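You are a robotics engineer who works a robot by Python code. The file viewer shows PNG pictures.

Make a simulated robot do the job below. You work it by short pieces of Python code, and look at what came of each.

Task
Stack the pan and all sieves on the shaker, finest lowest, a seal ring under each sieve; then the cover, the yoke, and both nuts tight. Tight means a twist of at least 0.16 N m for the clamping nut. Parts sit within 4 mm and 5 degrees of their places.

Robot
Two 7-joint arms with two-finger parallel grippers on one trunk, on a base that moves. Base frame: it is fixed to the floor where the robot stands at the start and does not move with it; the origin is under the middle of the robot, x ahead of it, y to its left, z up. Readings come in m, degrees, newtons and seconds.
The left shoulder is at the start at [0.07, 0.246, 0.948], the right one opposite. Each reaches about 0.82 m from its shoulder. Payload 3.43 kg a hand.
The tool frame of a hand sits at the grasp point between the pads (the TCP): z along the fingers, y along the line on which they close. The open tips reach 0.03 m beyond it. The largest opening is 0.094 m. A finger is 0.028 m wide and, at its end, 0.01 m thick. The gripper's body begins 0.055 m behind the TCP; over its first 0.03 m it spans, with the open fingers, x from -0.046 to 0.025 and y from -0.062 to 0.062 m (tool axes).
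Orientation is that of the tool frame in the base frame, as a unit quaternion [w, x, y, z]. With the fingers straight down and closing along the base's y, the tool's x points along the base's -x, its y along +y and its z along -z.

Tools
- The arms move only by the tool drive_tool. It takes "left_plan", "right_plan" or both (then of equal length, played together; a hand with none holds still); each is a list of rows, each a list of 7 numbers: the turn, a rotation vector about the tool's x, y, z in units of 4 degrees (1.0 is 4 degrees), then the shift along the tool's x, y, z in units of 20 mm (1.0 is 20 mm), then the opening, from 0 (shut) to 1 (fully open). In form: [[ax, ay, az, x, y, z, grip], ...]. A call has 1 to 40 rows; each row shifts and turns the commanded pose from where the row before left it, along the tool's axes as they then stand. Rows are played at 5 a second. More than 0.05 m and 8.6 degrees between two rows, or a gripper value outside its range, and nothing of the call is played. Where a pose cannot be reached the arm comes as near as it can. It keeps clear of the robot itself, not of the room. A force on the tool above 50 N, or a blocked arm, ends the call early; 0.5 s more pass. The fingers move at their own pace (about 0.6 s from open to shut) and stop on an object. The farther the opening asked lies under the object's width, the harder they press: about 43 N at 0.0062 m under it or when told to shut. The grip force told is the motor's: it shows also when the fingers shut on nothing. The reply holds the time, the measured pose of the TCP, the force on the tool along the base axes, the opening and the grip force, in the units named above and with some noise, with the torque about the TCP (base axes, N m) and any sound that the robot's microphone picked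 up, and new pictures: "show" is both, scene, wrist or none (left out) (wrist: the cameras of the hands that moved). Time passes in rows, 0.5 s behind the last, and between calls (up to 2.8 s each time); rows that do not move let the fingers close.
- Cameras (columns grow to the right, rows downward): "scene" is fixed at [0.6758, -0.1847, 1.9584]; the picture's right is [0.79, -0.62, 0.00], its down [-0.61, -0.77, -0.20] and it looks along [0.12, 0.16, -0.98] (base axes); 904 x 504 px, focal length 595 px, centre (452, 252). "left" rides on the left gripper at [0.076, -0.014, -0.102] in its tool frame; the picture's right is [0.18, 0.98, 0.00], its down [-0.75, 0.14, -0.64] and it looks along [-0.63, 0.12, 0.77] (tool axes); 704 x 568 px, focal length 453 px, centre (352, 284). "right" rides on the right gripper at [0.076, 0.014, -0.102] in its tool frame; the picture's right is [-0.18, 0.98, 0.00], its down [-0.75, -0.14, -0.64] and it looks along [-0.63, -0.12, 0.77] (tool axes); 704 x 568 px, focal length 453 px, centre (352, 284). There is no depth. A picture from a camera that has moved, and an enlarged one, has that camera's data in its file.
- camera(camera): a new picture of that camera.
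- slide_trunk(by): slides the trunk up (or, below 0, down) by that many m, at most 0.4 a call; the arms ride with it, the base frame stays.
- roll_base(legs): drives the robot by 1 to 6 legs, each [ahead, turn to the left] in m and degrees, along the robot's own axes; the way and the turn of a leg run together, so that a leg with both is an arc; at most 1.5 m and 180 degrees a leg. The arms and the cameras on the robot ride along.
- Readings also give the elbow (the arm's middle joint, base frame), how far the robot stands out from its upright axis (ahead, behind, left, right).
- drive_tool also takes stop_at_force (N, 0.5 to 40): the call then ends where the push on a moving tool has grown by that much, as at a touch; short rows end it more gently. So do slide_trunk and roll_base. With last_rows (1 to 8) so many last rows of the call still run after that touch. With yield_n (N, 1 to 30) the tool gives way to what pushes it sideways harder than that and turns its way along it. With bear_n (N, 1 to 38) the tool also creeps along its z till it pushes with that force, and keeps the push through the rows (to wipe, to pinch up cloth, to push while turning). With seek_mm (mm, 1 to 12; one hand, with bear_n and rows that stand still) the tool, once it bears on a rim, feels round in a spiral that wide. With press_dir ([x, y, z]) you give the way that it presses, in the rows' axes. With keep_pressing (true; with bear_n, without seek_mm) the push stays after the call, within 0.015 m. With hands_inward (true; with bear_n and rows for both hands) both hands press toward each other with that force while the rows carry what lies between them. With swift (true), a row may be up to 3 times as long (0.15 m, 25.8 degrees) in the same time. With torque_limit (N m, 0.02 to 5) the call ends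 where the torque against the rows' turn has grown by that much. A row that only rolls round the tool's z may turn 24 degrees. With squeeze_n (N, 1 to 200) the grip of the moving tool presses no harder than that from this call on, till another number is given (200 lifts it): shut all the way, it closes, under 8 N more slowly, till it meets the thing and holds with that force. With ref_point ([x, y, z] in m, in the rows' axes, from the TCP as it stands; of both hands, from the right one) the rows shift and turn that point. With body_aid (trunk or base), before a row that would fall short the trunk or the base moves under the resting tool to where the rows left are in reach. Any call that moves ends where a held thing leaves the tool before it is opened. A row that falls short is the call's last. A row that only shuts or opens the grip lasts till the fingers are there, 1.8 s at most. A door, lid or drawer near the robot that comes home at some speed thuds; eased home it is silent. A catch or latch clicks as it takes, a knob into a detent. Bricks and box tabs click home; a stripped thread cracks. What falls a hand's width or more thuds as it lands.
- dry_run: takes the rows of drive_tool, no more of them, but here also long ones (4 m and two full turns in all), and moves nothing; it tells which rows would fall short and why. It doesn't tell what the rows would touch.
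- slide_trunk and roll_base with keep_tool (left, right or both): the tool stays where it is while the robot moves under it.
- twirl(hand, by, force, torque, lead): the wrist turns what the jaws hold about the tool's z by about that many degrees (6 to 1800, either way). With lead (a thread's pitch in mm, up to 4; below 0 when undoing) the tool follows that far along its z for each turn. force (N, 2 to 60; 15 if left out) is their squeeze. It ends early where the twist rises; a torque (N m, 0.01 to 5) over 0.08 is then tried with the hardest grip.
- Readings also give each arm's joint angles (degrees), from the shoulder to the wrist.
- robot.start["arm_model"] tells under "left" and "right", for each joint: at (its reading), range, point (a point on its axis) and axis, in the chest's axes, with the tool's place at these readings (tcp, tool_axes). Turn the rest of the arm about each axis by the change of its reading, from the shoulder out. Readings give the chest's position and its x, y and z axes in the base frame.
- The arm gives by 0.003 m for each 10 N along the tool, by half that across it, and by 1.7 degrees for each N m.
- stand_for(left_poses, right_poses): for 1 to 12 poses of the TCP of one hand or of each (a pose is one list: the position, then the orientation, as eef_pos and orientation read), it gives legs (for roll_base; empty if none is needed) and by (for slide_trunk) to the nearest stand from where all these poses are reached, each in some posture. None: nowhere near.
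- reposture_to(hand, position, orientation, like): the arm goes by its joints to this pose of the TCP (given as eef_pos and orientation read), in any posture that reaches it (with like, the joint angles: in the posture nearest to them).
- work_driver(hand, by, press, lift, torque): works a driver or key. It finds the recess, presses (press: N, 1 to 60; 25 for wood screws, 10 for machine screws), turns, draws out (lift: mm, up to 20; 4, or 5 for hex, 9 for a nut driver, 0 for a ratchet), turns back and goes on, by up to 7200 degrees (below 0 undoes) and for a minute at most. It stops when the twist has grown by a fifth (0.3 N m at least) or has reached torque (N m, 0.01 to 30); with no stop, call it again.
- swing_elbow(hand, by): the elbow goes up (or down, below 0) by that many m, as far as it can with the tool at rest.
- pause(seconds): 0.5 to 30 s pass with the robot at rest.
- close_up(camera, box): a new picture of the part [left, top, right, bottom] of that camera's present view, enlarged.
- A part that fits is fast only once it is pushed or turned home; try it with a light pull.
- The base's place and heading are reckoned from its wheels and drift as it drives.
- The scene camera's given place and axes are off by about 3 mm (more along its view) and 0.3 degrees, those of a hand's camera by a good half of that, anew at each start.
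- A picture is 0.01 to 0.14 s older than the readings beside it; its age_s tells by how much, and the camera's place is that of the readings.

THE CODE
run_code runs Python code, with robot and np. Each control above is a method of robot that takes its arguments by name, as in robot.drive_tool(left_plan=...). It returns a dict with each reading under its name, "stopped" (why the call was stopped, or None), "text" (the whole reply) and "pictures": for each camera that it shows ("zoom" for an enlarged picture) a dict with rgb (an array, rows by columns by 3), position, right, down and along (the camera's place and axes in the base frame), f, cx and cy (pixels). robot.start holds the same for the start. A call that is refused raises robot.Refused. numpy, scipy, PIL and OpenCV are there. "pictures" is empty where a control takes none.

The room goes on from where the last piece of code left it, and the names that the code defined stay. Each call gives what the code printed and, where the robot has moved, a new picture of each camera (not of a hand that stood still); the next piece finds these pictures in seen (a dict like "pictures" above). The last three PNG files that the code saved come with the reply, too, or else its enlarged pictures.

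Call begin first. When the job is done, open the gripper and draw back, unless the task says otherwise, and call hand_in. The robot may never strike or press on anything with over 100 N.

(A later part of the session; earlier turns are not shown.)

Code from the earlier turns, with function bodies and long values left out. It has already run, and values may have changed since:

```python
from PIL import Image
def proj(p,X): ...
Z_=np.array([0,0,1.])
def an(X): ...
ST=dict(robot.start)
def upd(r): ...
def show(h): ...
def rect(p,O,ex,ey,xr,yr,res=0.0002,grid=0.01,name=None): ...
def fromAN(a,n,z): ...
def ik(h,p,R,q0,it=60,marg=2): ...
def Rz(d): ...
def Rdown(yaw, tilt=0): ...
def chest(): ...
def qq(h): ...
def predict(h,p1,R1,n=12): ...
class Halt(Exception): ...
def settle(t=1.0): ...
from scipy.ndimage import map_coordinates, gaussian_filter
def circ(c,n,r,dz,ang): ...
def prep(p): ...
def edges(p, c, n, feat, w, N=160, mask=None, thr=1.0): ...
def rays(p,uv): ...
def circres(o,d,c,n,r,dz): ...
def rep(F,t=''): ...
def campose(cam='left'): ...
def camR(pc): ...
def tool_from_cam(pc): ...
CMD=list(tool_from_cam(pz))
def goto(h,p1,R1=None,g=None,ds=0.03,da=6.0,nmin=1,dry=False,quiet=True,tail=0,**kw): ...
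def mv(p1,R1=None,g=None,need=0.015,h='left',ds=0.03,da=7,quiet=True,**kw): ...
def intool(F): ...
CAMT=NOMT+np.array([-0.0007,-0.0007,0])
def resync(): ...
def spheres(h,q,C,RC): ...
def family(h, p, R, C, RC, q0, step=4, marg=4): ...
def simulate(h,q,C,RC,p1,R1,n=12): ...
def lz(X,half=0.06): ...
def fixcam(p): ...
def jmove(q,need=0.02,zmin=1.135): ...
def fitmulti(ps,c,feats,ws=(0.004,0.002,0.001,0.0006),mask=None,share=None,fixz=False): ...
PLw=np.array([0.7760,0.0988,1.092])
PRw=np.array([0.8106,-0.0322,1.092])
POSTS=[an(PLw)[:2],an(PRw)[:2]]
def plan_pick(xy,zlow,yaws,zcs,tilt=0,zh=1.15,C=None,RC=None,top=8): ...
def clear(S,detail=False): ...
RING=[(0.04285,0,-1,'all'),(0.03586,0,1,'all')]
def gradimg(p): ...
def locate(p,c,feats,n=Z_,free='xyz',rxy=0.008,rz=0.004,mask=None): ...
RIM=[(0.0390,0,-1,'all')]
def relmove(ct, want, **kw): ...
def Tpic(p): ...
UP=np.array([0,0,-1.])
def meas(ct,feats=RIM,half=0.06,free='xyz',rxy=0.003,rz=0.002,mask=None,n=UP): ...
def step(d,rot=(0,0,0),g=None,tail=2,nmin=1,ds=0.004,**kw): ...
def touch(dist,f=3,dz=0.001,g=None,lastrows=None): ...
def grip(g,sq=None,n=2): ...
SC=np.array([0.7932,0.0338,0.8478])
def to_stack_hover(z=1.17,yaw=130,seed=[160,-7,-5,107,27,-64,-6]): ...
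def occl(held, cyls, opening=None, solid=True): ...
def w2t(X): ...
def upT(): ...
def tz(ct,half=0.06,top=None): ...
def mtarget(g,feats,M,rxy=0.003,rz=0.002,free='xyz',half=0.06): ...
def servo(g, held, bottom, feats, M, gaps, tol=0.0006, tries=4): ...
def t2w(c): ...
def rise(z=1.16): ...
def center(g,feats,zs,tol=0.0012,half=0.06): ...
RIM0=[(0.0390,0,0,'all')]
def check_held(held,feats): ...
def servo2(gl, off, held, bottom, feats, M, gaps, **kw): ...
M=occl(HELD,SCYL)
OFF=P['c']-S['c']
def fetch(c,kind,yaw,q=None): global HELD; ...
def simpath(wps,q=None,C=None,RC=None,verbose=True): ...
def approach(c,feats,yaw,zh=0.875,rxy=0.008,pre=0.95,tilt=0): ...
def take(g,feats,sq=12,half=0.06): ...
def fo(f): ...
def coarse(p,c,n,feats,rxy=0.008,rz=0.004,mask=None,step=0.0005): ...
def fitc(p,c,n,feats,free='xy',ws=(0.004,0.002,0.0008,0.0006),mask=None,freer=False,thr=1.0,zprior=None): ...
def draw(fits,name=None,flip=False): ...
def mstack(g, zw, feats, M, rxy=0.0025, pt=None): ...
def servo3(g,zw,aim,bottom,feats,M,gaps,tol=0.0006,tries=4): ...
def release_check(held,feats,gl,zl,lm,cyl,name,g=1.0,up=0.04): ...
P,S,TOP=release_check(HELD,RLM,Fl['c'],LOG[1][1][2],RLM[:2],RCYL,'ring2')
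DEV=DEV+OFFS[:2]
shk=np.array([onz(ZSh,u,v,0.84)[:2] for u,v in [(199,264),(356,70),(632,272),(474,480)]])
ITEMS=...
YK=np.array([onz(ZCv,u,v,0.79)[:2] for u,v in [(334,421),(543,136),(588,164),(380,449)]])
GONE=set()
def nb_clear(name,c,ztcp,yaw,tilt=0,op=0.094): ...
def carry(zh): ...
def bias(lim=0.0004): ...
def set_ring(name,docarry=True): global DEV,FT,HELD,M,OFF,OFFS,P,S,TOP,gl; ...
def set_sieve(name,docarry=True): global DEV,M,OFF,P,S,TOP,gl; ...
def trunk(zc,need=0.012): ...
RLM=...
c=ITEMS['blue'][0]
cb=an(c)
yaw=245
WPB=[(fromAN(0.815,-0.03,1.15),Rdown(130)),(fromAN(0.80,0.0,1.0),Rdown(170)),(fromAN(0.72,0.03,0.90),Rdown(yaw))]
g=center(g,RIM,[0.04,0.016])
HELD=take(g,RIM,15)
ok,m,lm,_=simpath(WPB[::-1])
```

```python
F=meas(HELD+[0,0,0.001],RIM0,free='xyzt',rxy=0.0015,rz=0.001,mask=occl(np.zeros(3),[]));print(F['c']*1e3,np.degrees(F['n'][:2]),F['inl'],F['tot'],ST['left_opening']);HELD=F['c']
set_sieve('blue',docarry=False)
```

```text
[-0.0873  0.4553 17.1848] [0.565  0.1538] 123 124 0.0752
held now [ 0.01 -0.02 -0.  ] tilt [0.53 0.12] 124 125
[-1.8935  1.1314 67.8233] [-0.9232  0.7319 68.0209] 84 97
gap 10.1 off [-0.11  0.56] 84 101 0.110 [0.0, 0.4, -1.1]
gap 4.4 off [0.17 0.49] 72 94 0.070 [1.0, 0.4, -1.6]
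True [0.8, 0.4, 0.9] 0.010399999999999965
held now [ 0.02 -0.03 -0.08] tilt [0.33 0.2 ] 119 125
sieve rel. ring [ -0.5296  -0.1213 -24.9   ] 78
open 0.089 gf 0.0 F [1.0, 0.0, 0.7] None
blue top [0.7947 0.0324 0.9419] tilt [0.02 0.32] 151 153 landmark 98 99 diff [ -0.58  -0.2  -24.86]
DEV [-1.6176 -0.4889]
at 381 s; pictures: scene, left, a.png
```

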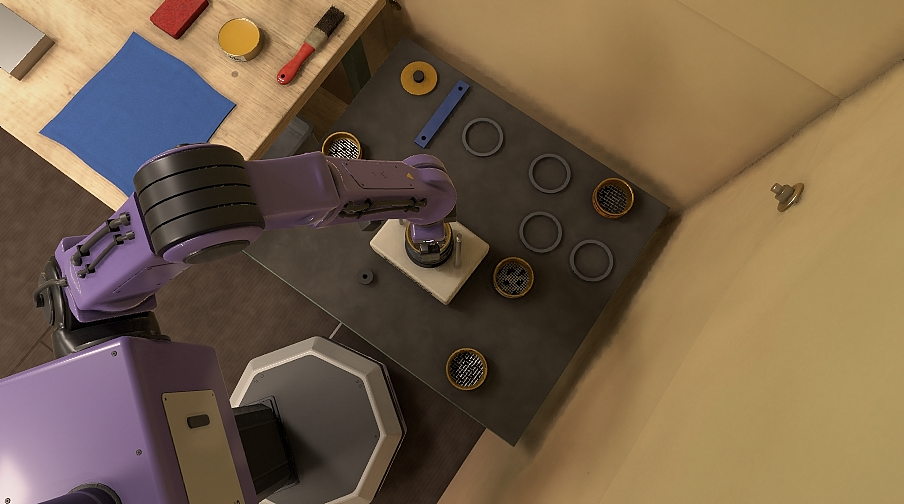

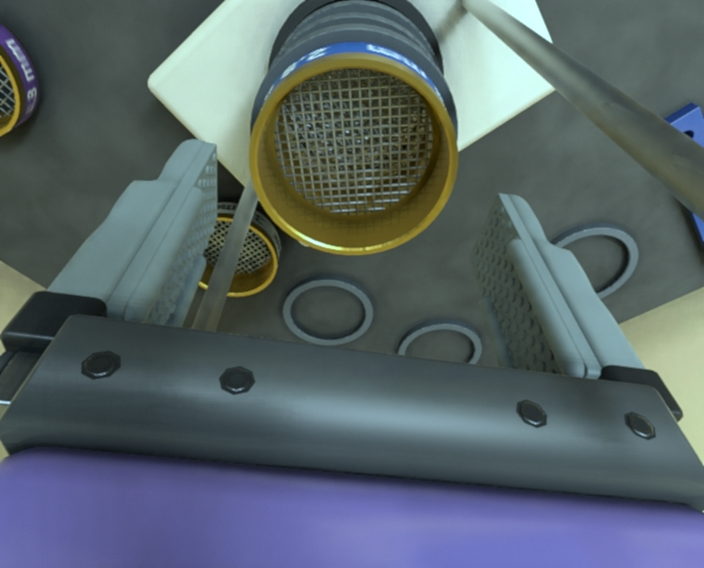

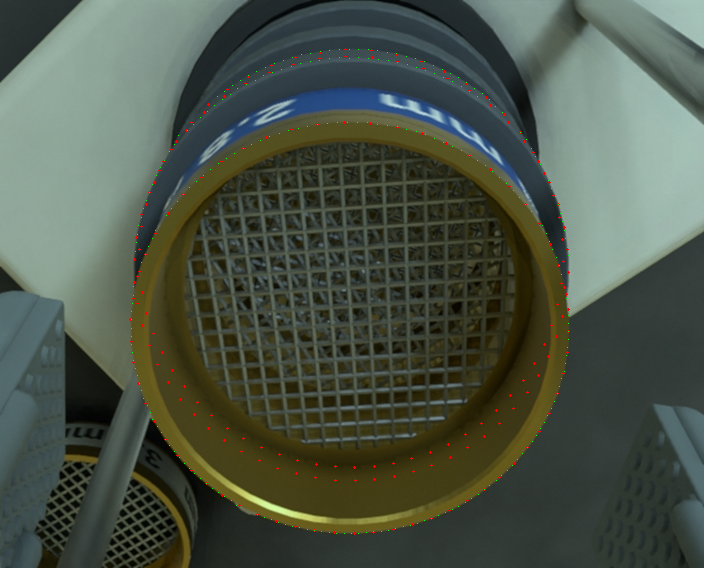

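```python
rise()
C0,RC0=chest();B0=np.array([*ST['robot x, y, heading'][:2],0])
SEEDS=[[150,30,20,90,0,-80,30],[130,50,40,70,-20,-90,60],[150,0,-20,90,20,-70,0],[150,70,40,110,-30,-110,70],[130,30,-50,70,40,-80,-20],[110,100,80,90,-50,-110,90]]
def plan2(xy,zh,zlow,yaw,C,RC,tilt=0,step=16,minq4=22):
    R=Rdown(yaw,tilt);ph=np.array([xy[0],xy[1],zh]);seen_=[];out=[]
    for q0 in SEEDS:
        q0=np.array(q0,float);q0[6]=np.clip(q0[6]+yaw-130,-160,160)
        q,ok=ik('left',RC.T@(ph-C),RC.T@R,q0,marg=4)
        if not ok or q[5]>0 or any(np.abs(q-s).max()<15 for s in seen_): continue
        fam=family('left',ph,R,C,RC,q,step=step);seen_+=fam
        for q in fam:
            ok,q1,m,lm=simulate('left',q,C,RC,np.array([xy[0],xy[1],zlow]),R,n=6);m=min(m,clear(spheres('left',q,C,RC)))
            if ok and lm>4 and min(q[3],q1[3])>minq4 and q[3]<138: out.append((m,q,q1))
    out.sort(key=lambda x:-x[0]);return out
for th in [-52,-70]:
    RC=Rz(17+th);print('=== th',th,an(B0+RC@[.07,.246,0]))
    for nm,xy,zh,zl,yaw,zcs in [('stack',SC,1.16,0.965,130,[1.25]),('r3',ITEMS['r3'][0],1.05,0.81,130,[1.2,1.12]),('r5',ITEMS['r5'][0],1.05,0.81,135,[1.2,1.12]),('r4',ITEMS['r4'][0],1.05,0.81,160,[1.15,1.1]),('r6',ITEMS['r6'][0],1.05,0.81,125,[1.15,1.1]),('white',ITEMS['white'][0],1.16,0.826,130,[1.25]),('red',ITEMS['red'][0],1.1,0.826,230,[1.25]),('pur',ITEMS['pur'][0],1.1,0.826,130,[1.25]),('cover',ITEMS['cover'][0],1.05,0.82,180,[1.15,1.1])]:
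        for zc in zcs:
            o=plan2(xy,zh,zl,yaw,B0+Z_*zc,RC)
            print(nm,zc,len(o),*(['%.3f'%o[0][0],o[0][1].round(0),o[0][2].round(0)] if o else []))
```

```text
=== th -52 [ 0.4664 -0.0341  0.    ]
stack 1.25 12 0.017 [162. -19. -36. 122.  50. -68. -29.] [137.  -3. -26. 122.  55. -31. -52.]
r3 1.2 26 0.042 [ 121.   68.   51.   58.  -42. -106.   21.] [ 82.  56.  52.  39. -36. -70.  -3.]
r3 1.12 25 0.042 [ 113.   67.   77.   53.  -43. -128.   32.] [ 85.  67.  72.  53. -53. -85.  10.]
r5 1.2 26 0.020 [123.  39.  33.  62. -24. -89.  39.] [ 90.  32.  37.  46. -30. -64.  24.]
r5 1.12 25 0.019 [ 109.  -14.  -77.   57.  108. -115.    3.] [ 85. -14. -76.  57. 113. -89. -11.]
r4 1.15 0
r4 1.1 0
r6 1.15 0
r6 1.1 0
white 1.25 18 0.021 [148.  -4. -14.  88.  32. -73.   6.] [103.   1. -10.  74.  28. -36.  -9.]
red 1.25 19 0.025 [ 49. 139. 111. 116. -42. -84. 105.] [ 49. 107.  77. 101. -74. -43. 103.]
pur 1.25 16 0.058 [161. -11.  12. 114.  23. -52.  24.] [113. -17.   4.  99.  16. -16.  12.]
cover 1.15 27 0.025 [ 150.   69.    9.   41.  -26. -109.   45.] [ 96.  68.  24.  33. -12. -75.  23.]
cover 1.1 25 0.025 [ 147.   64.   11.   33.  -19. -117.   46.] [116.  72.  17.  41. -23. -80.  30.]
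=== th -70 [ 0.4845 -0.112   0.    ]
stack 1.25 10 0.017 [149. -19. -70. 131.  61. -73. -48.] [135.   7. -50. 132.  80. -36. -81.]
r3 1.2 25 0.042 [ 142.  106.   63.   70.  -59. -138.   36.] [161. 114.  19.  55. -81. -91.   7.]
r3 1.12 31 0.042 [ 134.   99.   78.   65.  -44. -155.   49.] [ 143.  110.   39.   65.  -73. -101.   15.]
r5 1.2 31 0.042 [ 158.   78.   18.   83.  -45. -105.   55.] [107.  65.  26.  71. -46. -56.  30.]
r5 1.12 27 0.042 [122.  -1. -73.  79.  86. -99. -15.] [ 98.   3. -61.  79.  96. -74. -31.]
r4 1.15 25 0.022 [141.  47. -20.  46.   9. -94.  34.] [100.  53.  -1.  38.  10. -68.  21.]
r4 1.1 25 0.016 [ 142.   45.  -21.   40.   15. -103.   37.] [114.  52. -10.  45.   9. -70.  22.]
r6 1.15 25 0.035 [131.  23. -22.  52.  29. -89.   9.] [101.  27. -14.  46.  28. -64.  -3.]
r6 1.1 24 0.035 [130.  18. -33.  47.  45. -99.   9.] [107.  20. -27.  51.  43. -68.  -7.]
white 1.25 18 0.021 [162.   7. -33. 105.  22. -65.   2.] [113.  27. -14.  92.  15. -22. -14.]
red 1.25 10 0.025 [ 158.   25. -100.  114.   51.  -60.   12.] [162.  68. -86.  98.  54. -23.  -9.]
pur 1.25 13 0.058 [166.  54.  15. 132. -42. -78.  88.] [109.  43.  21. 115. -92. -40. 100.]
cover 1.15 29 0.025 [ 138.  103.   94.   43.  -75. -151.   62.] [ 150.  115.   54.   36.  -88. -102.   32.]
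cover 1.1 27 0.025 [  -3.  122.  104.   36.   25. -105.   21.] [-10. 105. 108.  43.  12. -72.   9.]
at 383 s; pictures: scene, left
```

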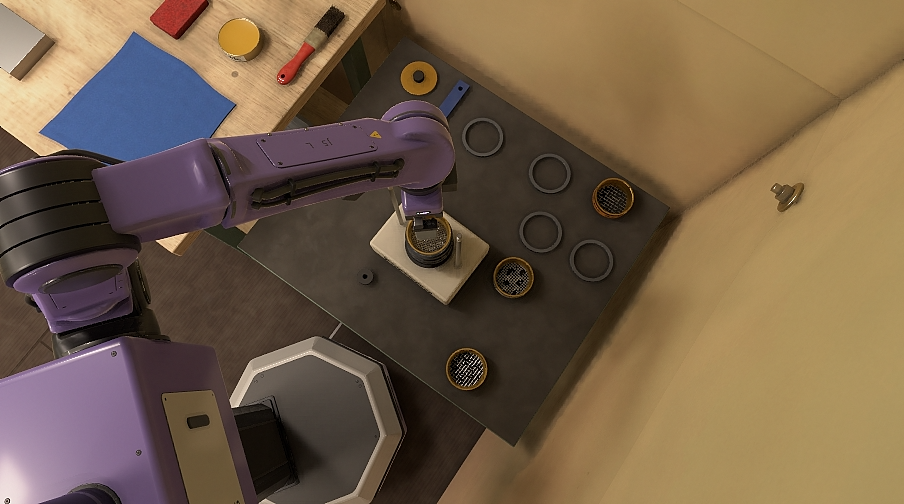

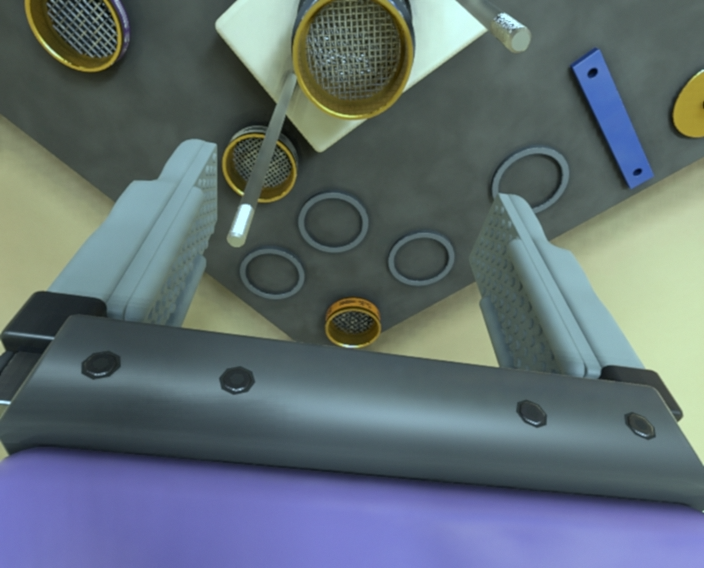

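```python
def turn(deg):
    C,RC=chest();B=np.array([*ST['robot x, y, heading'][:2],0])
    m=min(clear(spheres('left',qq('left'),B+Rz(deg*s)@(C-B),Rz(deg*s)@RC)) for s in np.linspace(0,1,10))
    m2=min(min(v for k,v in clear(spheres('right',qq('right'),B+Rz(deg*s)@(C-B),Rz(deg*s)@RC),True).items()) for s in np.linspace(0,1,10))
    print('turn clear',round(m,3),round(m2,3))
    if min(m,m2)<0.02 or CMD[0][2]<1.145: raise Halt('turn not clear')
    r=upd(robot.roll_base(legs=[[0,float(deg)]]));print(r['stopped'],ST['robot x, y, heading']);settle(0.8);resync()
    if r['stopped']: raise Halt(r['text'])
TIPF=[(0.003,0,0,'all'),(0.004,-0.001,0,'near')]
def post_tip(X,rxy=0.006):
    g=w2t(X);pt=tz(g,0.018);c=coarse(pt,g,upT(),TIPF,rxy,0,None,step=0.0002);F=fitc(pt,c,upT(),TIPF,free='xy',ws=(0.0004,0.0003));F['w']=t2w(F['c']);return F
mv([TOP[0],TOP[1],1.15],Rdown(130),tail=3)
Fa,Fb=post_tip(PLw),post_tip(PRw);print(Fa['w'],Fa['inl'],Fa['tot'],Fb['w'],Fb['inl'],Fb['tot'],np.linalg.norm(Fa['c']-Fb['c']))
Image.fromarray(np.hstack([draw(Fa),draw(Fb)])).save('b.png')
PL0,PR0=Fa['w'].copy(),Fb['w'].copy()
mv([TOP[0],TOP[1],1.18]);turn(-17)
```

```text
[0.7779 0.0998 1.0919] 228 228 [ 0.8123 -0.0318  1.0918] 180 184 0.1359806840564947
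turn clear 0.096 0.057
None [0.2589, -0.0595, -34.5]
at 387 s; pictures: scene, right, left, b.png
```

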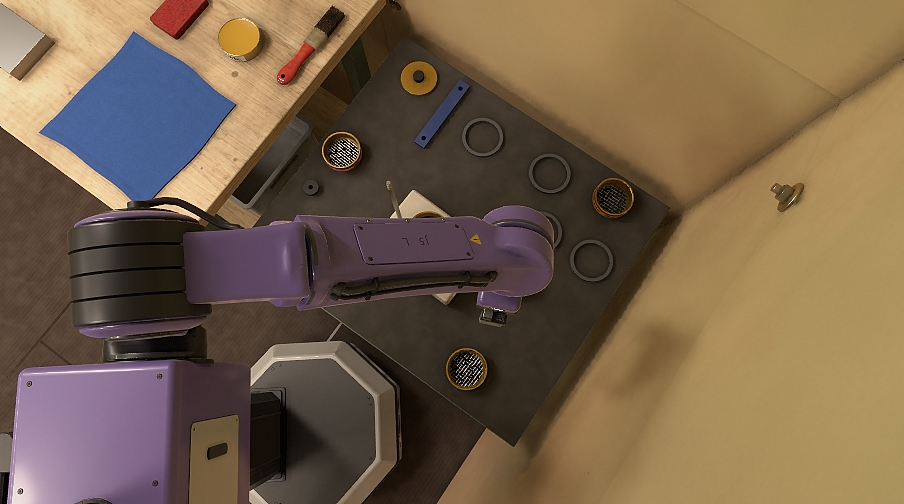

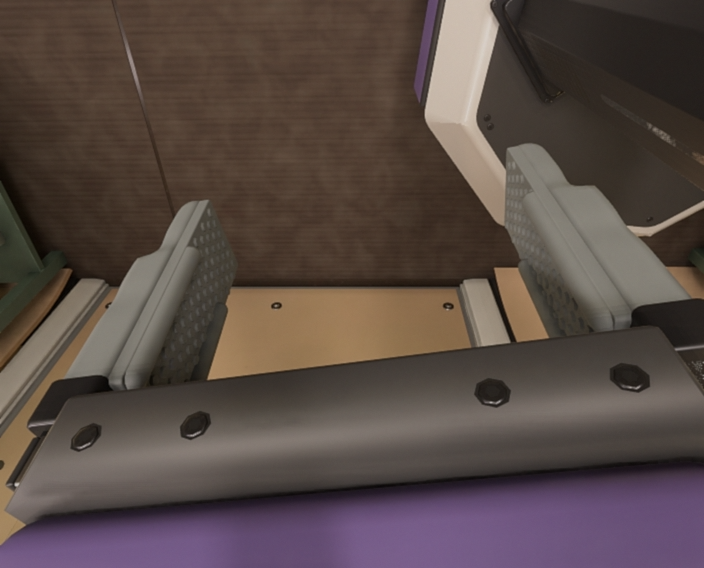

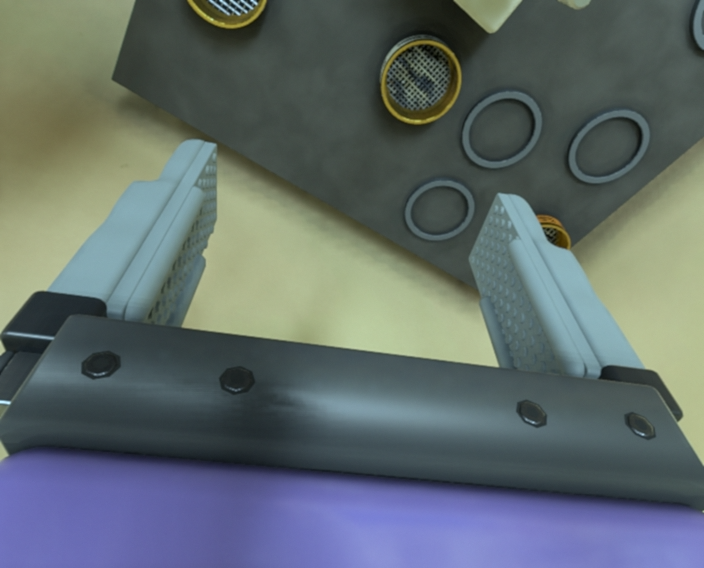

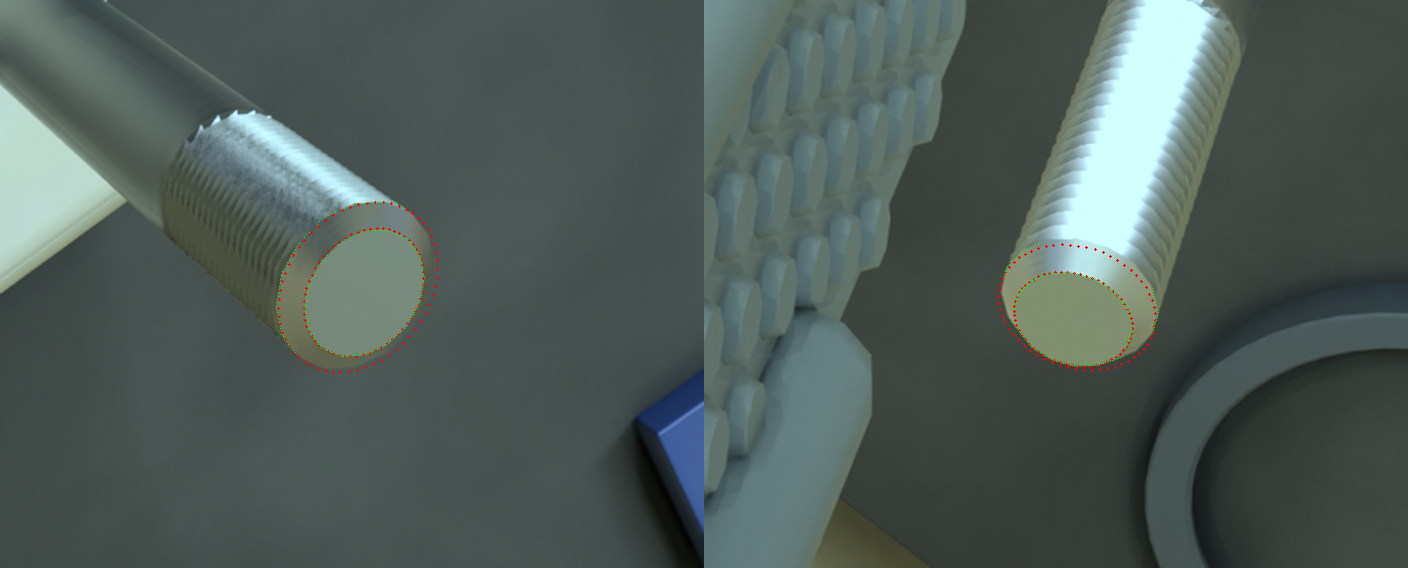

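```python
HSEED=[164,-15,-34,122,45,-66,-25]
def to_stack_hover(z=1.16,yaw=130):
    C,RC=chest();q,ok=ik('left',RC.T@(np.array([SC[0],SC[1],z])-C),RC.T@Rdown(yaw),HSEED,marg=4);assert ok
    jmove(q,zmin=1.145);mv([SC[0],SC[1],z],Rdown(yaw),tail=1);show('left')
def reloc():
    global PL0,PR0,PLw,PRw,POSTS,SC,TOP,YK,shk
    settle(0.6);Fa,Fb=post_tip(PL0,0.008),post_tip(PR0,0.008)
    print(Fa['inl'],Fa['tot'],Fb['inl'],Fb['tot'],'spacing',np.linalg.norm(Fa['c']-Fb['c']))
    Image.fromarray(np.hstack([draw(Fa),draw(Fb)])).save('b.png')
    if abs(np.linalg.norm(Fa['c']-Fb['c'])-0.136)>0.0015: raise Halt('post fit')
    d=(Fa['w']+Fb['w']-PL0-PR0)/2;d[2]=0;print('drift mm',d*1e3)
    PL0,PR0=Fa['w'].copy(),Fb['w'].copy();PL0[2]=PR0[2]=1.092;POSTS=[an(PL0)[:2],an(PR0)[:2]];SC=SC+d;TOP=TOP+d
    for k in ITEMS: ITEMS[k]=(ITEMS[k][0]+d,*ITEMS[k][1:])
    YK=YK+d[:2];shk=shk+d[:2]
to_stack_hover();reloc()
c=ITEMS['r3'][0];C,RC=chest()
for zc in [1.25,1.2,1.17]:
    o=plan2(c,1.16-(1.25-zc),0.81,130,np.array([C[0],C[1],zc]),RC)
    for x in sorted([x for x in o if x[0]>0.03],key=lambda x:np.abs(x[1]-qq('left')).max())[:3]: print(zc,'%.3f'%x[0],x[1].round(0),x[2].round(0))
```

```text
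q [164.5, -15.3, -32.5, 121.7, 43.6, -65.2, -25.3] stopped None minclear post1 0.081
left p [0.7936 0.0327 1.1588] an [ 0.7685 -0.2008  1.1588] z [ 0.  0. -1.] y [0.543 0.84  0.   ] F [-1.2, -0.3, -0.1] M [0.02, -0.01, -0.01] open 0.089 0.0 
   q [164.2, -15.3, -32.4, 121.4, 43.6, -65.3, -24.9] elbow an [ 0.482 -0.151  1.516] chest [0.2581, -0.0578, 1.25]
232 232 178 183 spacing 0.13567355027715453
drift mm [-1.6575  0.1277  0.    ]
1.2 0.031 [142.  44.  -5.  55.  -3. -93.   2.] [ 92.  46.  14.  40.  -3. -62. -15.]
1.2 0.035 [142.  50.   5.  55. -12. -97.   8.] [ 91.  49.  22.  40. -12. -63. -12.]
1.2 0.038 [ 141.   55.   15.   55.  -20. -101.   13.] [ 89.  51.  30.  40. -19. -65.  -9.]
1.17 0.035 [142.  44.  -5.  55.  -3. -93.   2.] [101.  47.  10.  46.  -6. -62. -13.]
1.17 0.040 [142.  50.   5.  55. -12. -97.   8.] [ 99.  51.  19.  46. -15. -64.  -9.]
1.17 0.042 [ 141.   55.   15.   55.  -20. -101.   13.] [ 97.  53.  26.  46. -22. -66.  -6.]
at 390 s; pictures: scene, left, b.png
```

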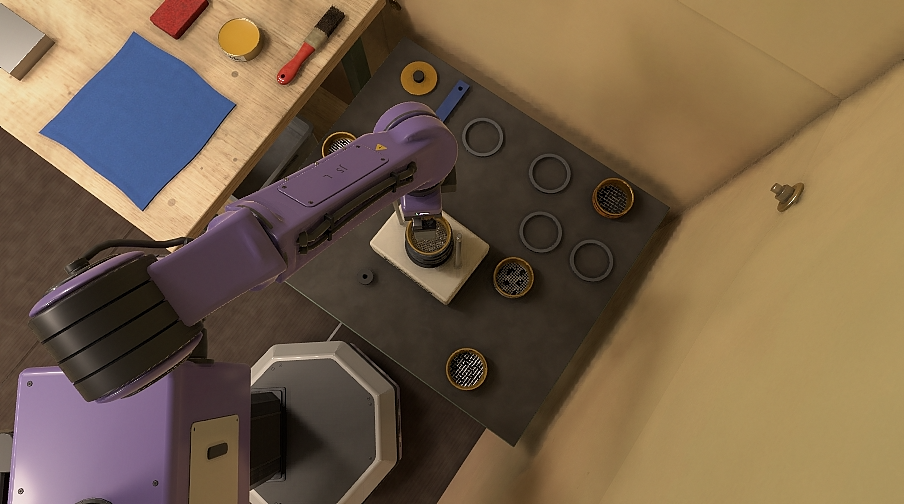

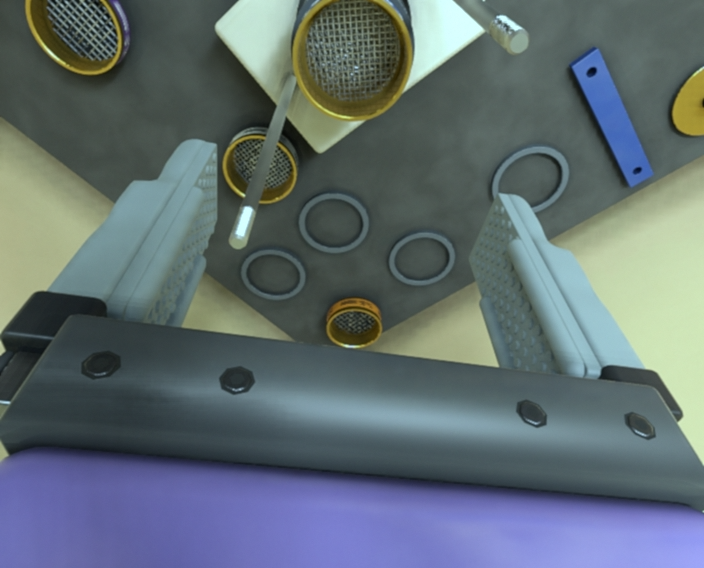

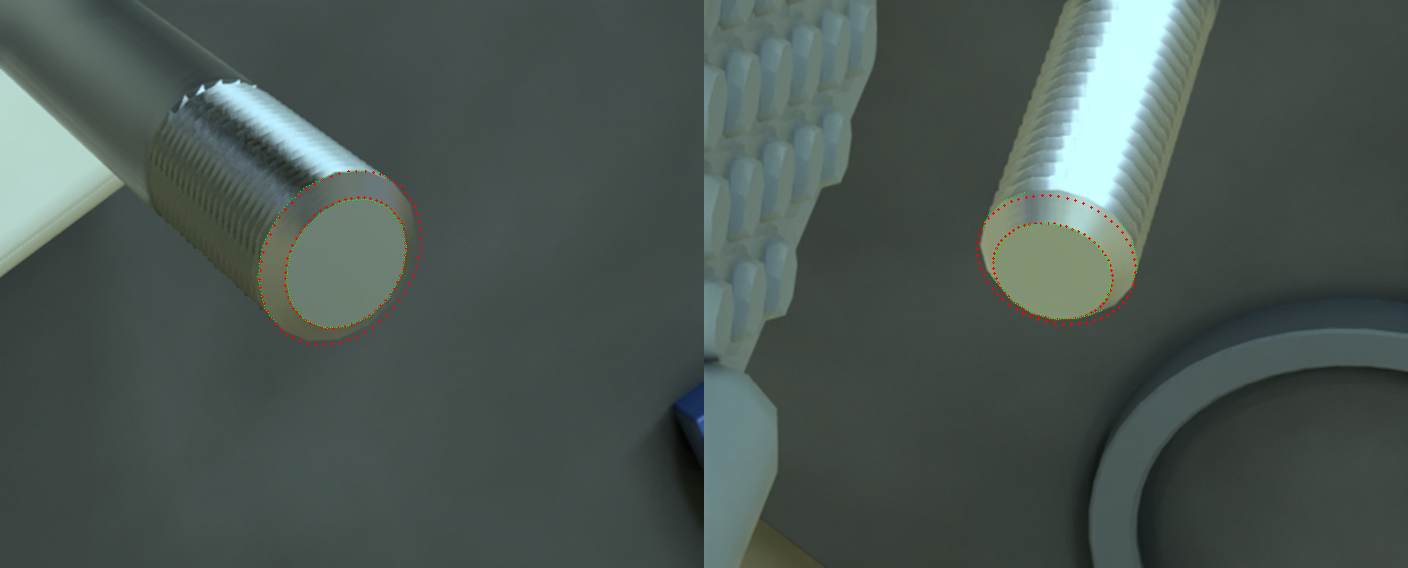

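```python
def far_ring(nm,q,zc,yaw):
    global HELD
    c=ITEMS[nm][0];C,RC=chest();q,ok=ik('left',RC.T@(np.array([c[0],c[1],1.16])-C),RC.T@Rdown(yaw),q);assert ok
    print(nb_clear(nm,c,0.811,yaw));jmove(q);trunk(zc)
    ok,qe,D=predict('left',np.array([c[0],c[1],0.81]),Rdown(yaw));print(ok,qe.round(0),D)
    if not ok or min(D.values())<0.015: raise Halt('not clear')
    g=approach(c,RING,yaw);g=center(g,RING,[0.037,0.026]);grip(0,10,n=4)
    mv(CMD[0]+[0,0,0.025],ds=0.008,tail=3,need=0.01)
    pt=tz(g,0.062);M_=occl(np.zeros(3),[]);F=fitc(pt,[g[0],0.0004,g[2]],UP,[RLM[0],RLM[2]],free='xyz',ws=(0.0009,0.0006,0.0005),mask=M_)
    F=fitc(pt,F['c'],UP,RLM,free='xyzt',ws=(0.0006,0.0005),mask=M_);draw(F,'b.png');HELD=F['c'];print('held',HELD*1e3,np.degrees(F['n'][:2]),F['inl'],F['tot'],ST['left_opening'])
    if F['inl']<150 or abs(ST['left_opening']-0.0853)>0.0015: raise Halt('ring not held as expected')
    GONE.add(nm);show('left')
far_ring('r3',[141,55,15,55,-20,-101,13],1.17,130)
```

```text
('yoke', 0.038)
q [141.2, 53.1, 12.0, 54.7, -17.3, -100.0, 11.2] stopped None minclear wallB 0.055
True [ 98.  53.  24.  47. -20. -65.  -7.] {'post0': 0.044, 'post1': 0.162, 'wallR': 0.362, 'wallB': 0.055, 'frame': 0.496, 'bench': 0.217, 'table': 0.042}
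found [1.0275 0.1604 0.7857] [-0.9872  3.0069 89.9772] 319 320 0.053
[-0.37 -0.69 36.38] 289 318 [-0.3, 0.4, -0.8]
[-0.63  0.47 25.23] 278 319 [0.6, 0.0, -0.4]
open 0.084 gf 8.2 F [0.0, 1.0, 0.3] None
held [-0.4145  0.427  25.4387] [-0.0779  0.5643] 238 270 0.084
left p [1.0288 0.1583 0.8369] an [ 1.0301 -0.1494  0.8369] z [ 0.005  0.003 -1.   ] y [0.545 0.839 0.005] F [-0.3, -0.2, 0.0] M [0.01, 0.02, -0.02] open 0.084 8.1 
   q [105.0, 53.1, 19.1, 49.9, -19.7, -66.4, -5.9] elbow an [ 0.757 -0.036  1.188] chest [0.2587, -0.0575, 1.1703]
at 405 s; pictures: scene, right, left, a.png, b.png
```

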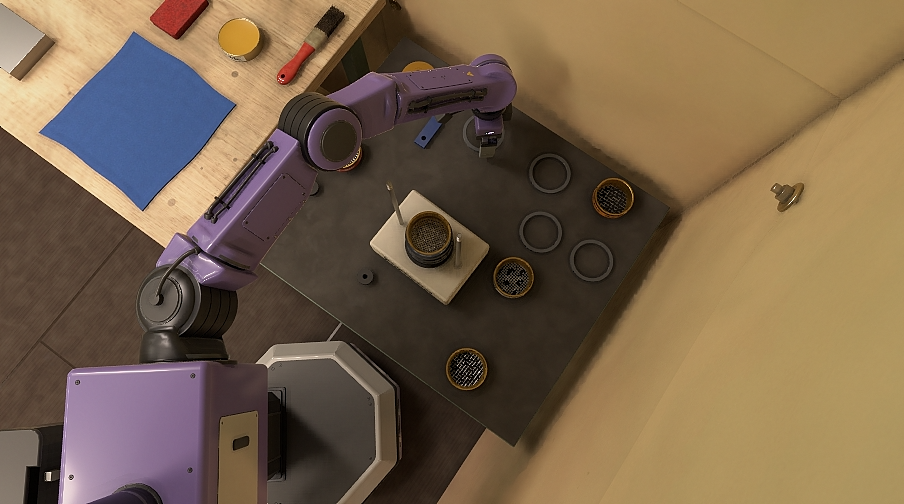

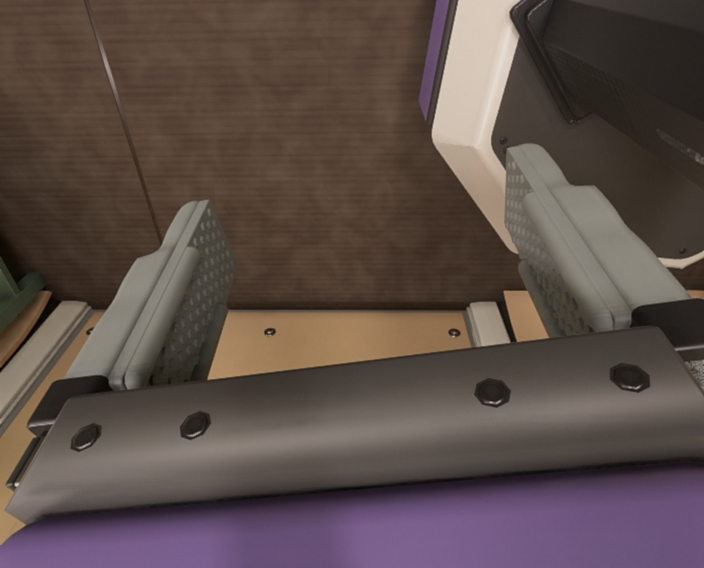

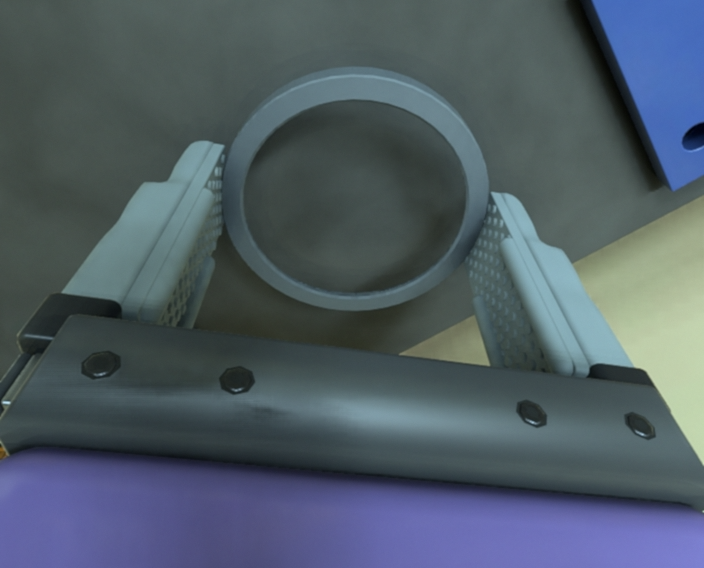

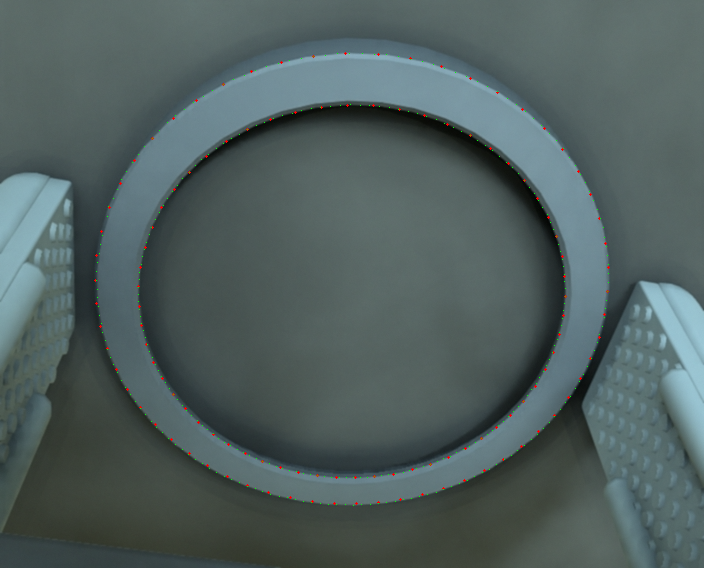

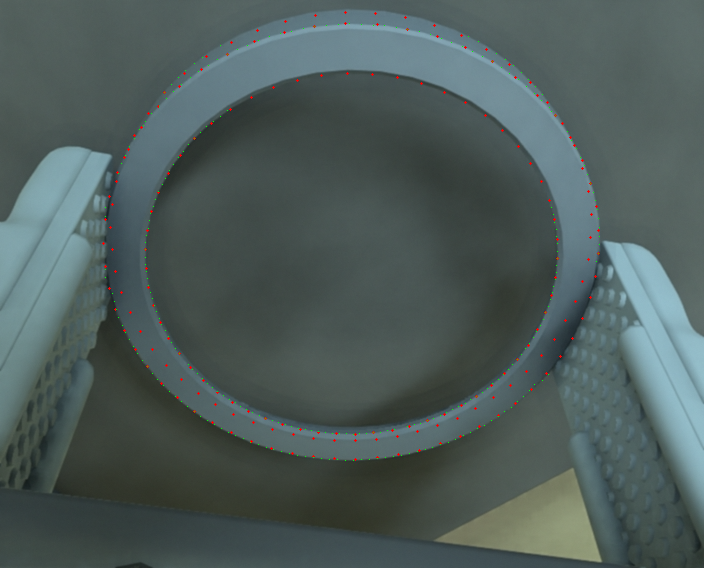

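```python
def carry(zh):
    p=CMD[0].copy()
    if p[2]<0.9: mv([p[0],p[1],0.92],need=0.01,ds=0.02)
    zc=ST['chest position'][2]
    if zc<1.24:
        mv([p[0],p[1],1.162-(1.25-zc)],need=0.01,ds=0.025);trunk(1.25)
    mv([CMD[0][0],CMD[0][1],1.162],need=0.01,ds=0.025)
    to_stack_hover()
    mv([TOP[0],TOP[1],min(zh+0.03,1.16)],Rdown(130),need=0.005,ds=0.02)
    mv([TOP[0],TOP[1],zh],Rdown(130),need=0.005,ds=0.012,tail=2)
def bias(lim=0.0005): return np.array([*np.clip(-DEV*0.5,-max(lim,0.00045),max(lim,0.00045)),0])
set_ring('ring4')
```

```text
q [164.4, -16.1, -32.6, 122.3, 44.5, -65.2, -25.9] stopped None minclear wallB 0.054
left p [0.7902 0.0324 1.1599] an [ 0.7651 -0.2     1.1599] z [-0.003  0.005 -1.   ] y [0.546 0.838 0.003] F [-0.2, -0.3, 0.3] M [0.0, 0.02, 0.0] open 0.0839 7.6 
   q [164.2, -16.3, -32.4, 122.0, 44.4, -65.7, -25.3] elbow an [ 0.475 -0.152  1.515] chest [0.2582, -0.059, 1.2513]
held now [ 0.02 -0.01 -0.02] tilt [-0.26  0.31] 198 223
[-2.4783  1.1231 56.5398] [-0.7357 -0.7024 57.1702] 151 164
gap 11.3 off [-0.37  1.1 ] 118 129 0.049 [0.8, 0.1, -0.5]
gap 2.9 off [0.7  0.98] 75 101 0.125 [-0.2, 0.5, 0.5]
gap 3.2 off [ 2.   -0.38] 51 79 0.184 [-0.1, 0.7, -0.1]
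gap 1.5 off [1.88 0.33] 41 71 0.188 [0.7, 0.4, 0.4]
Traceback (most recent call last):
  File "code78", line 13, in <module>
    set_ring('ring4')
    ~~~~~~~~^^^^^^^^^
  File "code66", line 18, in set_ring
    gl=servo3(F['c'],zr,HELD-bias(),HELD[2]+0.006,FT,M,[0.011,0.0025])
  File "code63", line 67, in servo3
    if F['inl']<30 or F['inl']<0.6*F['tot']: draw(F,'a.png');raise Halt('poor fit')
                                                             ^^^^^^^^^^^^^^^^^^^^^^
Halt: poor fit
at 422 s; pictures: scene, right, left, a.png
```

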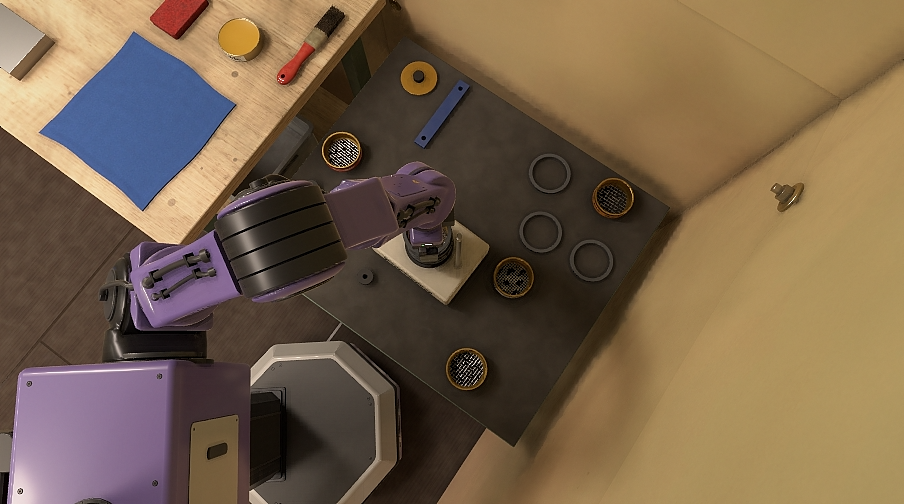

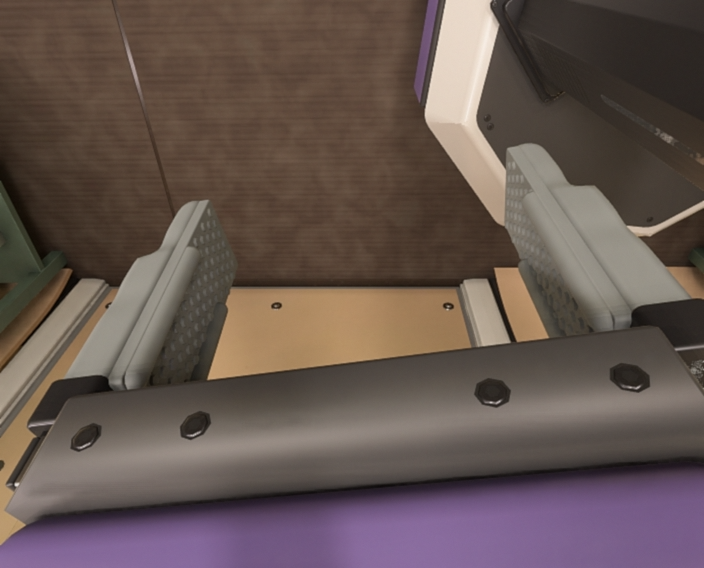

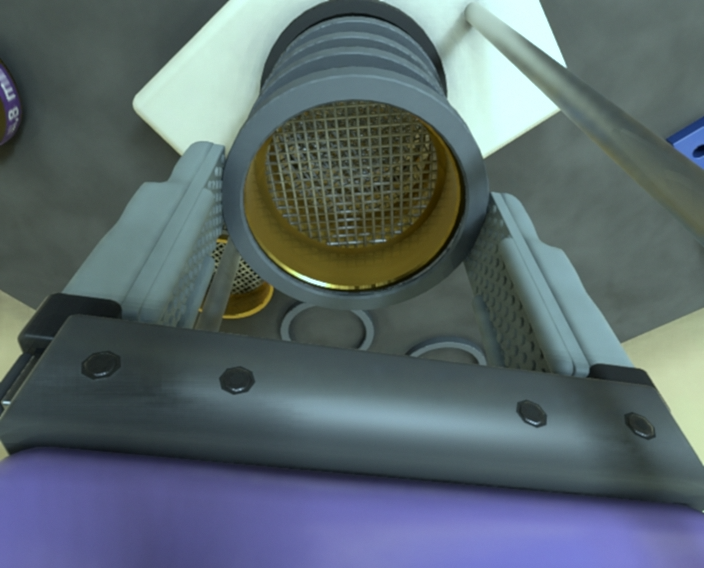

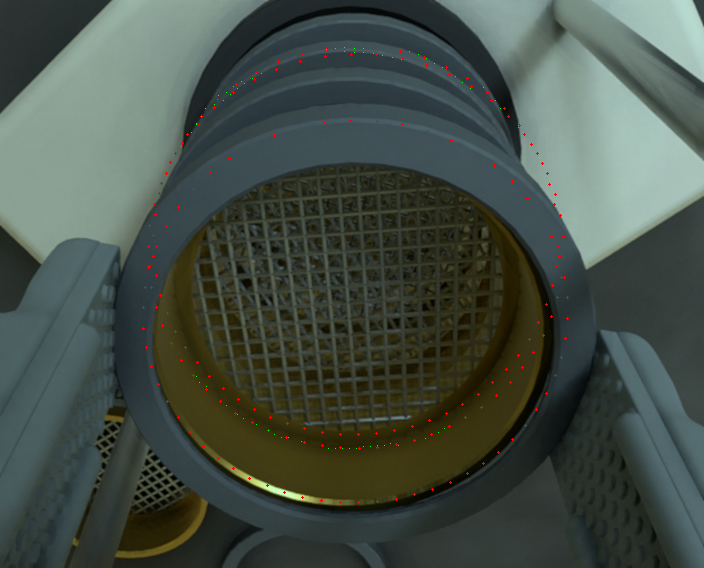

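```python
step([0,0,-0.012]);H=check_held(HELD,RLM)
def ring_feats():
    o=-OFF[:2];return [(0.039,0,0,'all'),(0.04285,-0.0244,0,'near',o),(0.04285,-0.0301,0,'near',o)]
FT=ring_feats();zr=TOP[2]
F=mstack(w2t(TOP),zr,FT,M,rxy=0.004);print(F['c']*1e3,w2t(TOP)*1e3,F['inl'],F['tot'],[len(e) for e in F['E']],F['med']);draw(F,'a.png')
```

```text
held now [ 0.04 -0.02 -0.11] tilt [-0.21  0.49] 205 231
[-4.0275 -0.3027 46.1867] [-1.079  -2.4497 45.6622] 123 132 [69, 42, 21] 0.048607459326895086
at 424 s; pictures: scene, left, a.png
```

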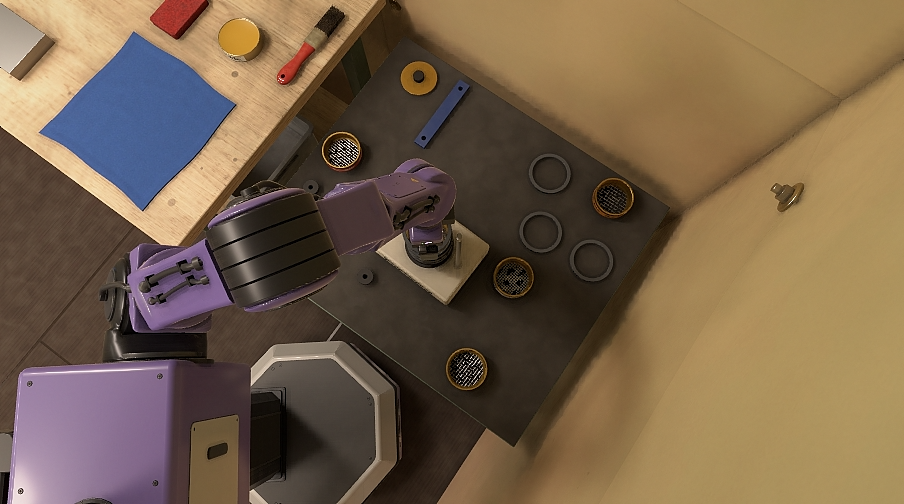

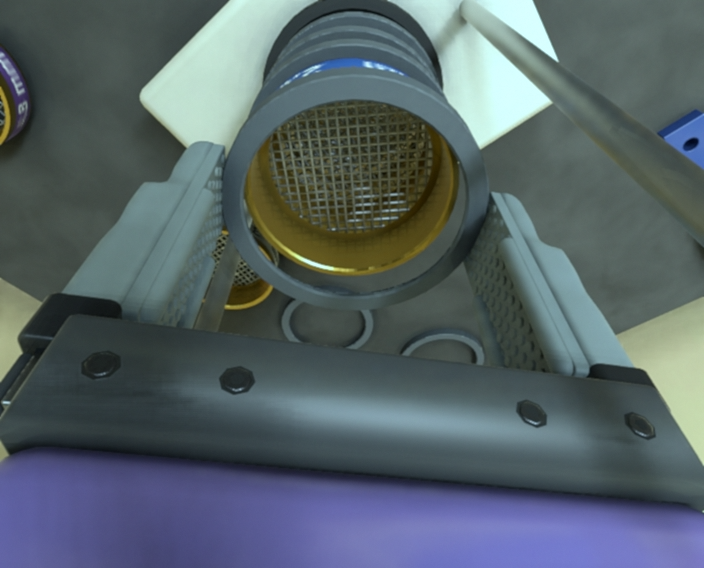

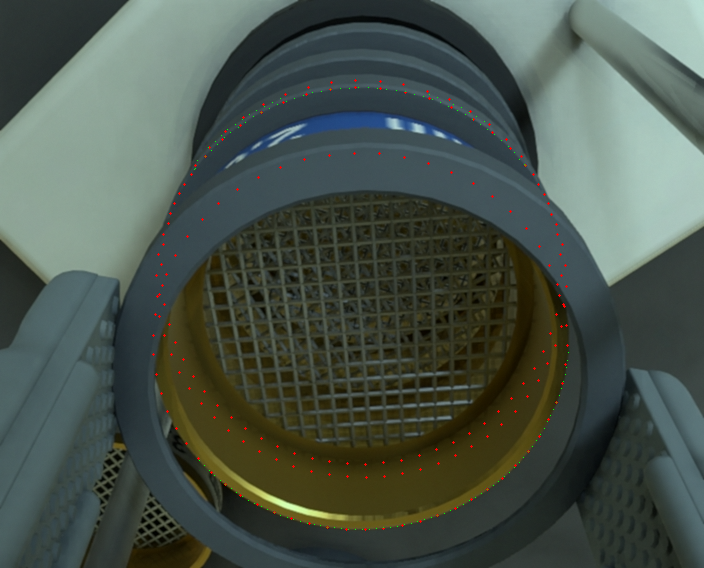

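```python
grim=F['c'].copy()
def post_lines(pt,guess,zr=(0.86,1.06),mask=None):
    # fit a vertical 8 mm post from its two silhouette edges; returns bearing residual functions
    out=[]
    G=prep(pt);u=upT()
    for s in np.linspace(zr[0],zr[1],60):
        X=w2t([guess[0],guess[1],s]);v=X-CAMT;side=np.cross(u,v);side/=np.linalg.norm(side)
        if mask is not None and not mask(np.array([X+side*0.007,X,X-side*0.007])).all(): continue
        t=np.arange(-0.008,0.008,0.00005);uv=proj(pt,X+t[:,None]*side)
        if uv.min()<3 or uv[:,0].max()>700 or uv[:,1].max()>564: continue
        I=np.stack([map_coordinates(G[...,k],[uv[:,1]-.5,uv[:,0]-.5],order=1) for k in range(3)],-1);g=np.linalg.norm(np.gradient(I,axis=0),axis=1)
        sc=g[:-160]+g[160:];k=sc.argmax();out.append((s,t[k+80],side))
    return out
mv([CMD[0][0],CMD[0][1],1.07],need=0.005,ds=0.02);mv([CMD[0][0],CMD[0][1],1.145],need=0.005,ds=0.02,tail=3)
Fa,Fb=post_tip(PL0),post_tip(PR0);print(Fa['w'],Fb['w'],np.linalg.norm(Fa['c']-Fb['c']))
Ft=mstack(w2t(TOP),TOP[2],RIM0,M,rxy=0.005);print(t2w(Ft['c']),Ft['inl'],Ft['tot']);draw(Ft,'a.png')
mid=(Fa['c']+Fb['c'])/2;u=upT();d=Ft['c']-mid;d=d-u*(d@u);print('top rel. posts (tool)',d*1e3,'world',CMD[1]@d*1e3,'upT',u)
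```

```text
[0.7774 0.1003 1.0915] [ 0.8121 -0.032   1.0915] 0.1368544758468673
[0.7953 0.0322 0.9421] 96 98
top rel. posts (tool) [-1.4758 -1.2924 -0.0108] world [ 0.5338 -1.8877  0.0108] upT [ 0.005   0.0027 -1.    ]
at 427 s; pictures: scene, left, a.png
```

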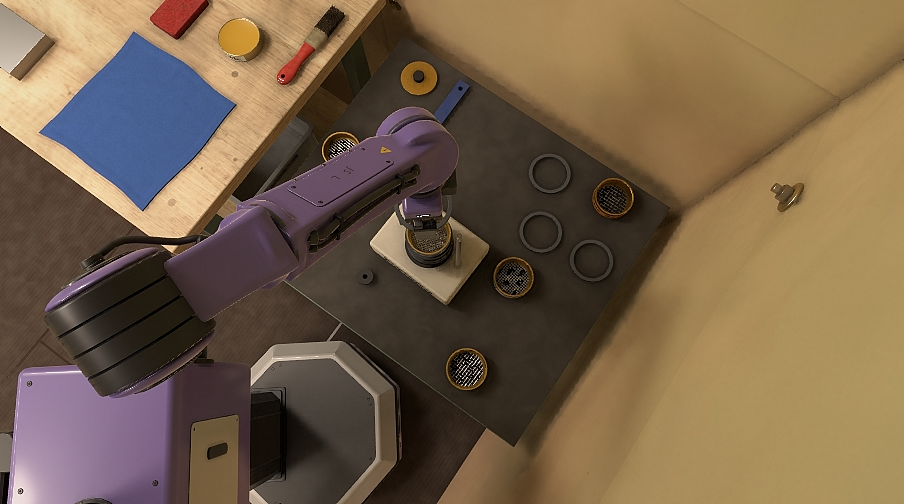

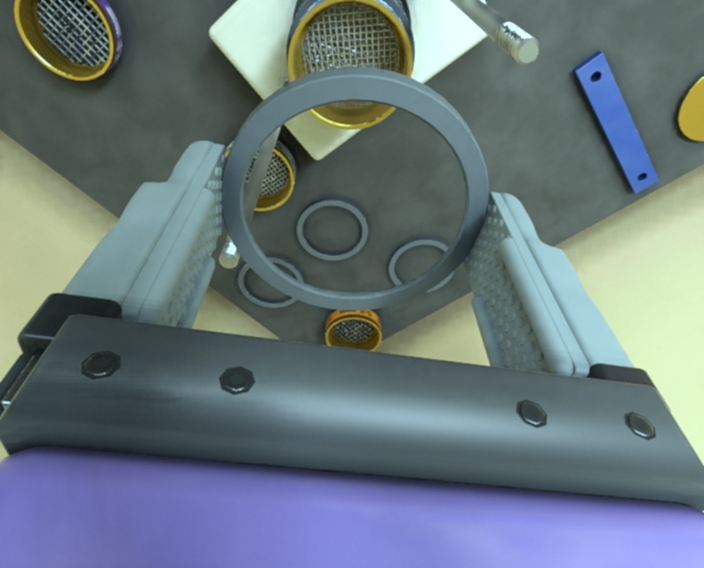

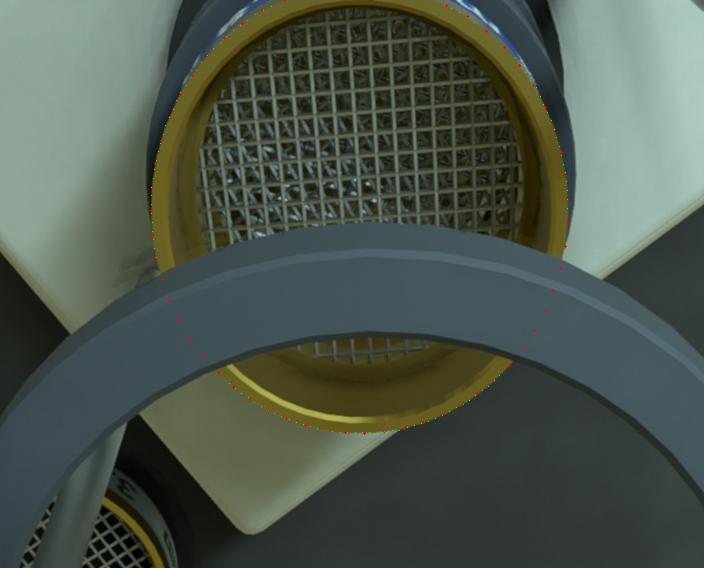

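```python
TOP=np.array([0.7953,0.0323,0.9419]);PL0=np.array([0.7771,0.1000,1.092]);PR0=np.array([0.8116,-0.0318,1.092]);POSTS=[an(PL0)[:2],an(PR0)[:2]];SC=np.array([0.7944,0.0341,0.8467]);DEV=np.array([-0.0015,-0.0010])
for k in ITEMS: ITEMS[k]=(ITEMS[k][0]+[0.0016,0,0],*ITEMS[k][1:])
import PIL.ImageDraw
tiles=[]
for angd in [0,90,180,270]:
    a_=np.radians(angd);rad=np.array([np.cos(a_),np.sin(a_),0]);tan=np.array([-np.sin(a_),np.cos(a_),0])
    pt=tz(HELD+rad*0.039,0.018)
    tiles.append(rect(pt,HELD,rad,tan,(0.030,0.048),(-0.004,0.004),res=0.00002,grid=0.001))
Image.fromarray(np.vstack([np.hstack(tiles[:2]),np.hstack(tiles[2:])])).save('a.png');print(HELD)
```

```text
[-0.0004  0.0004  0.0254]
at 427 s; pictures: a.png
```

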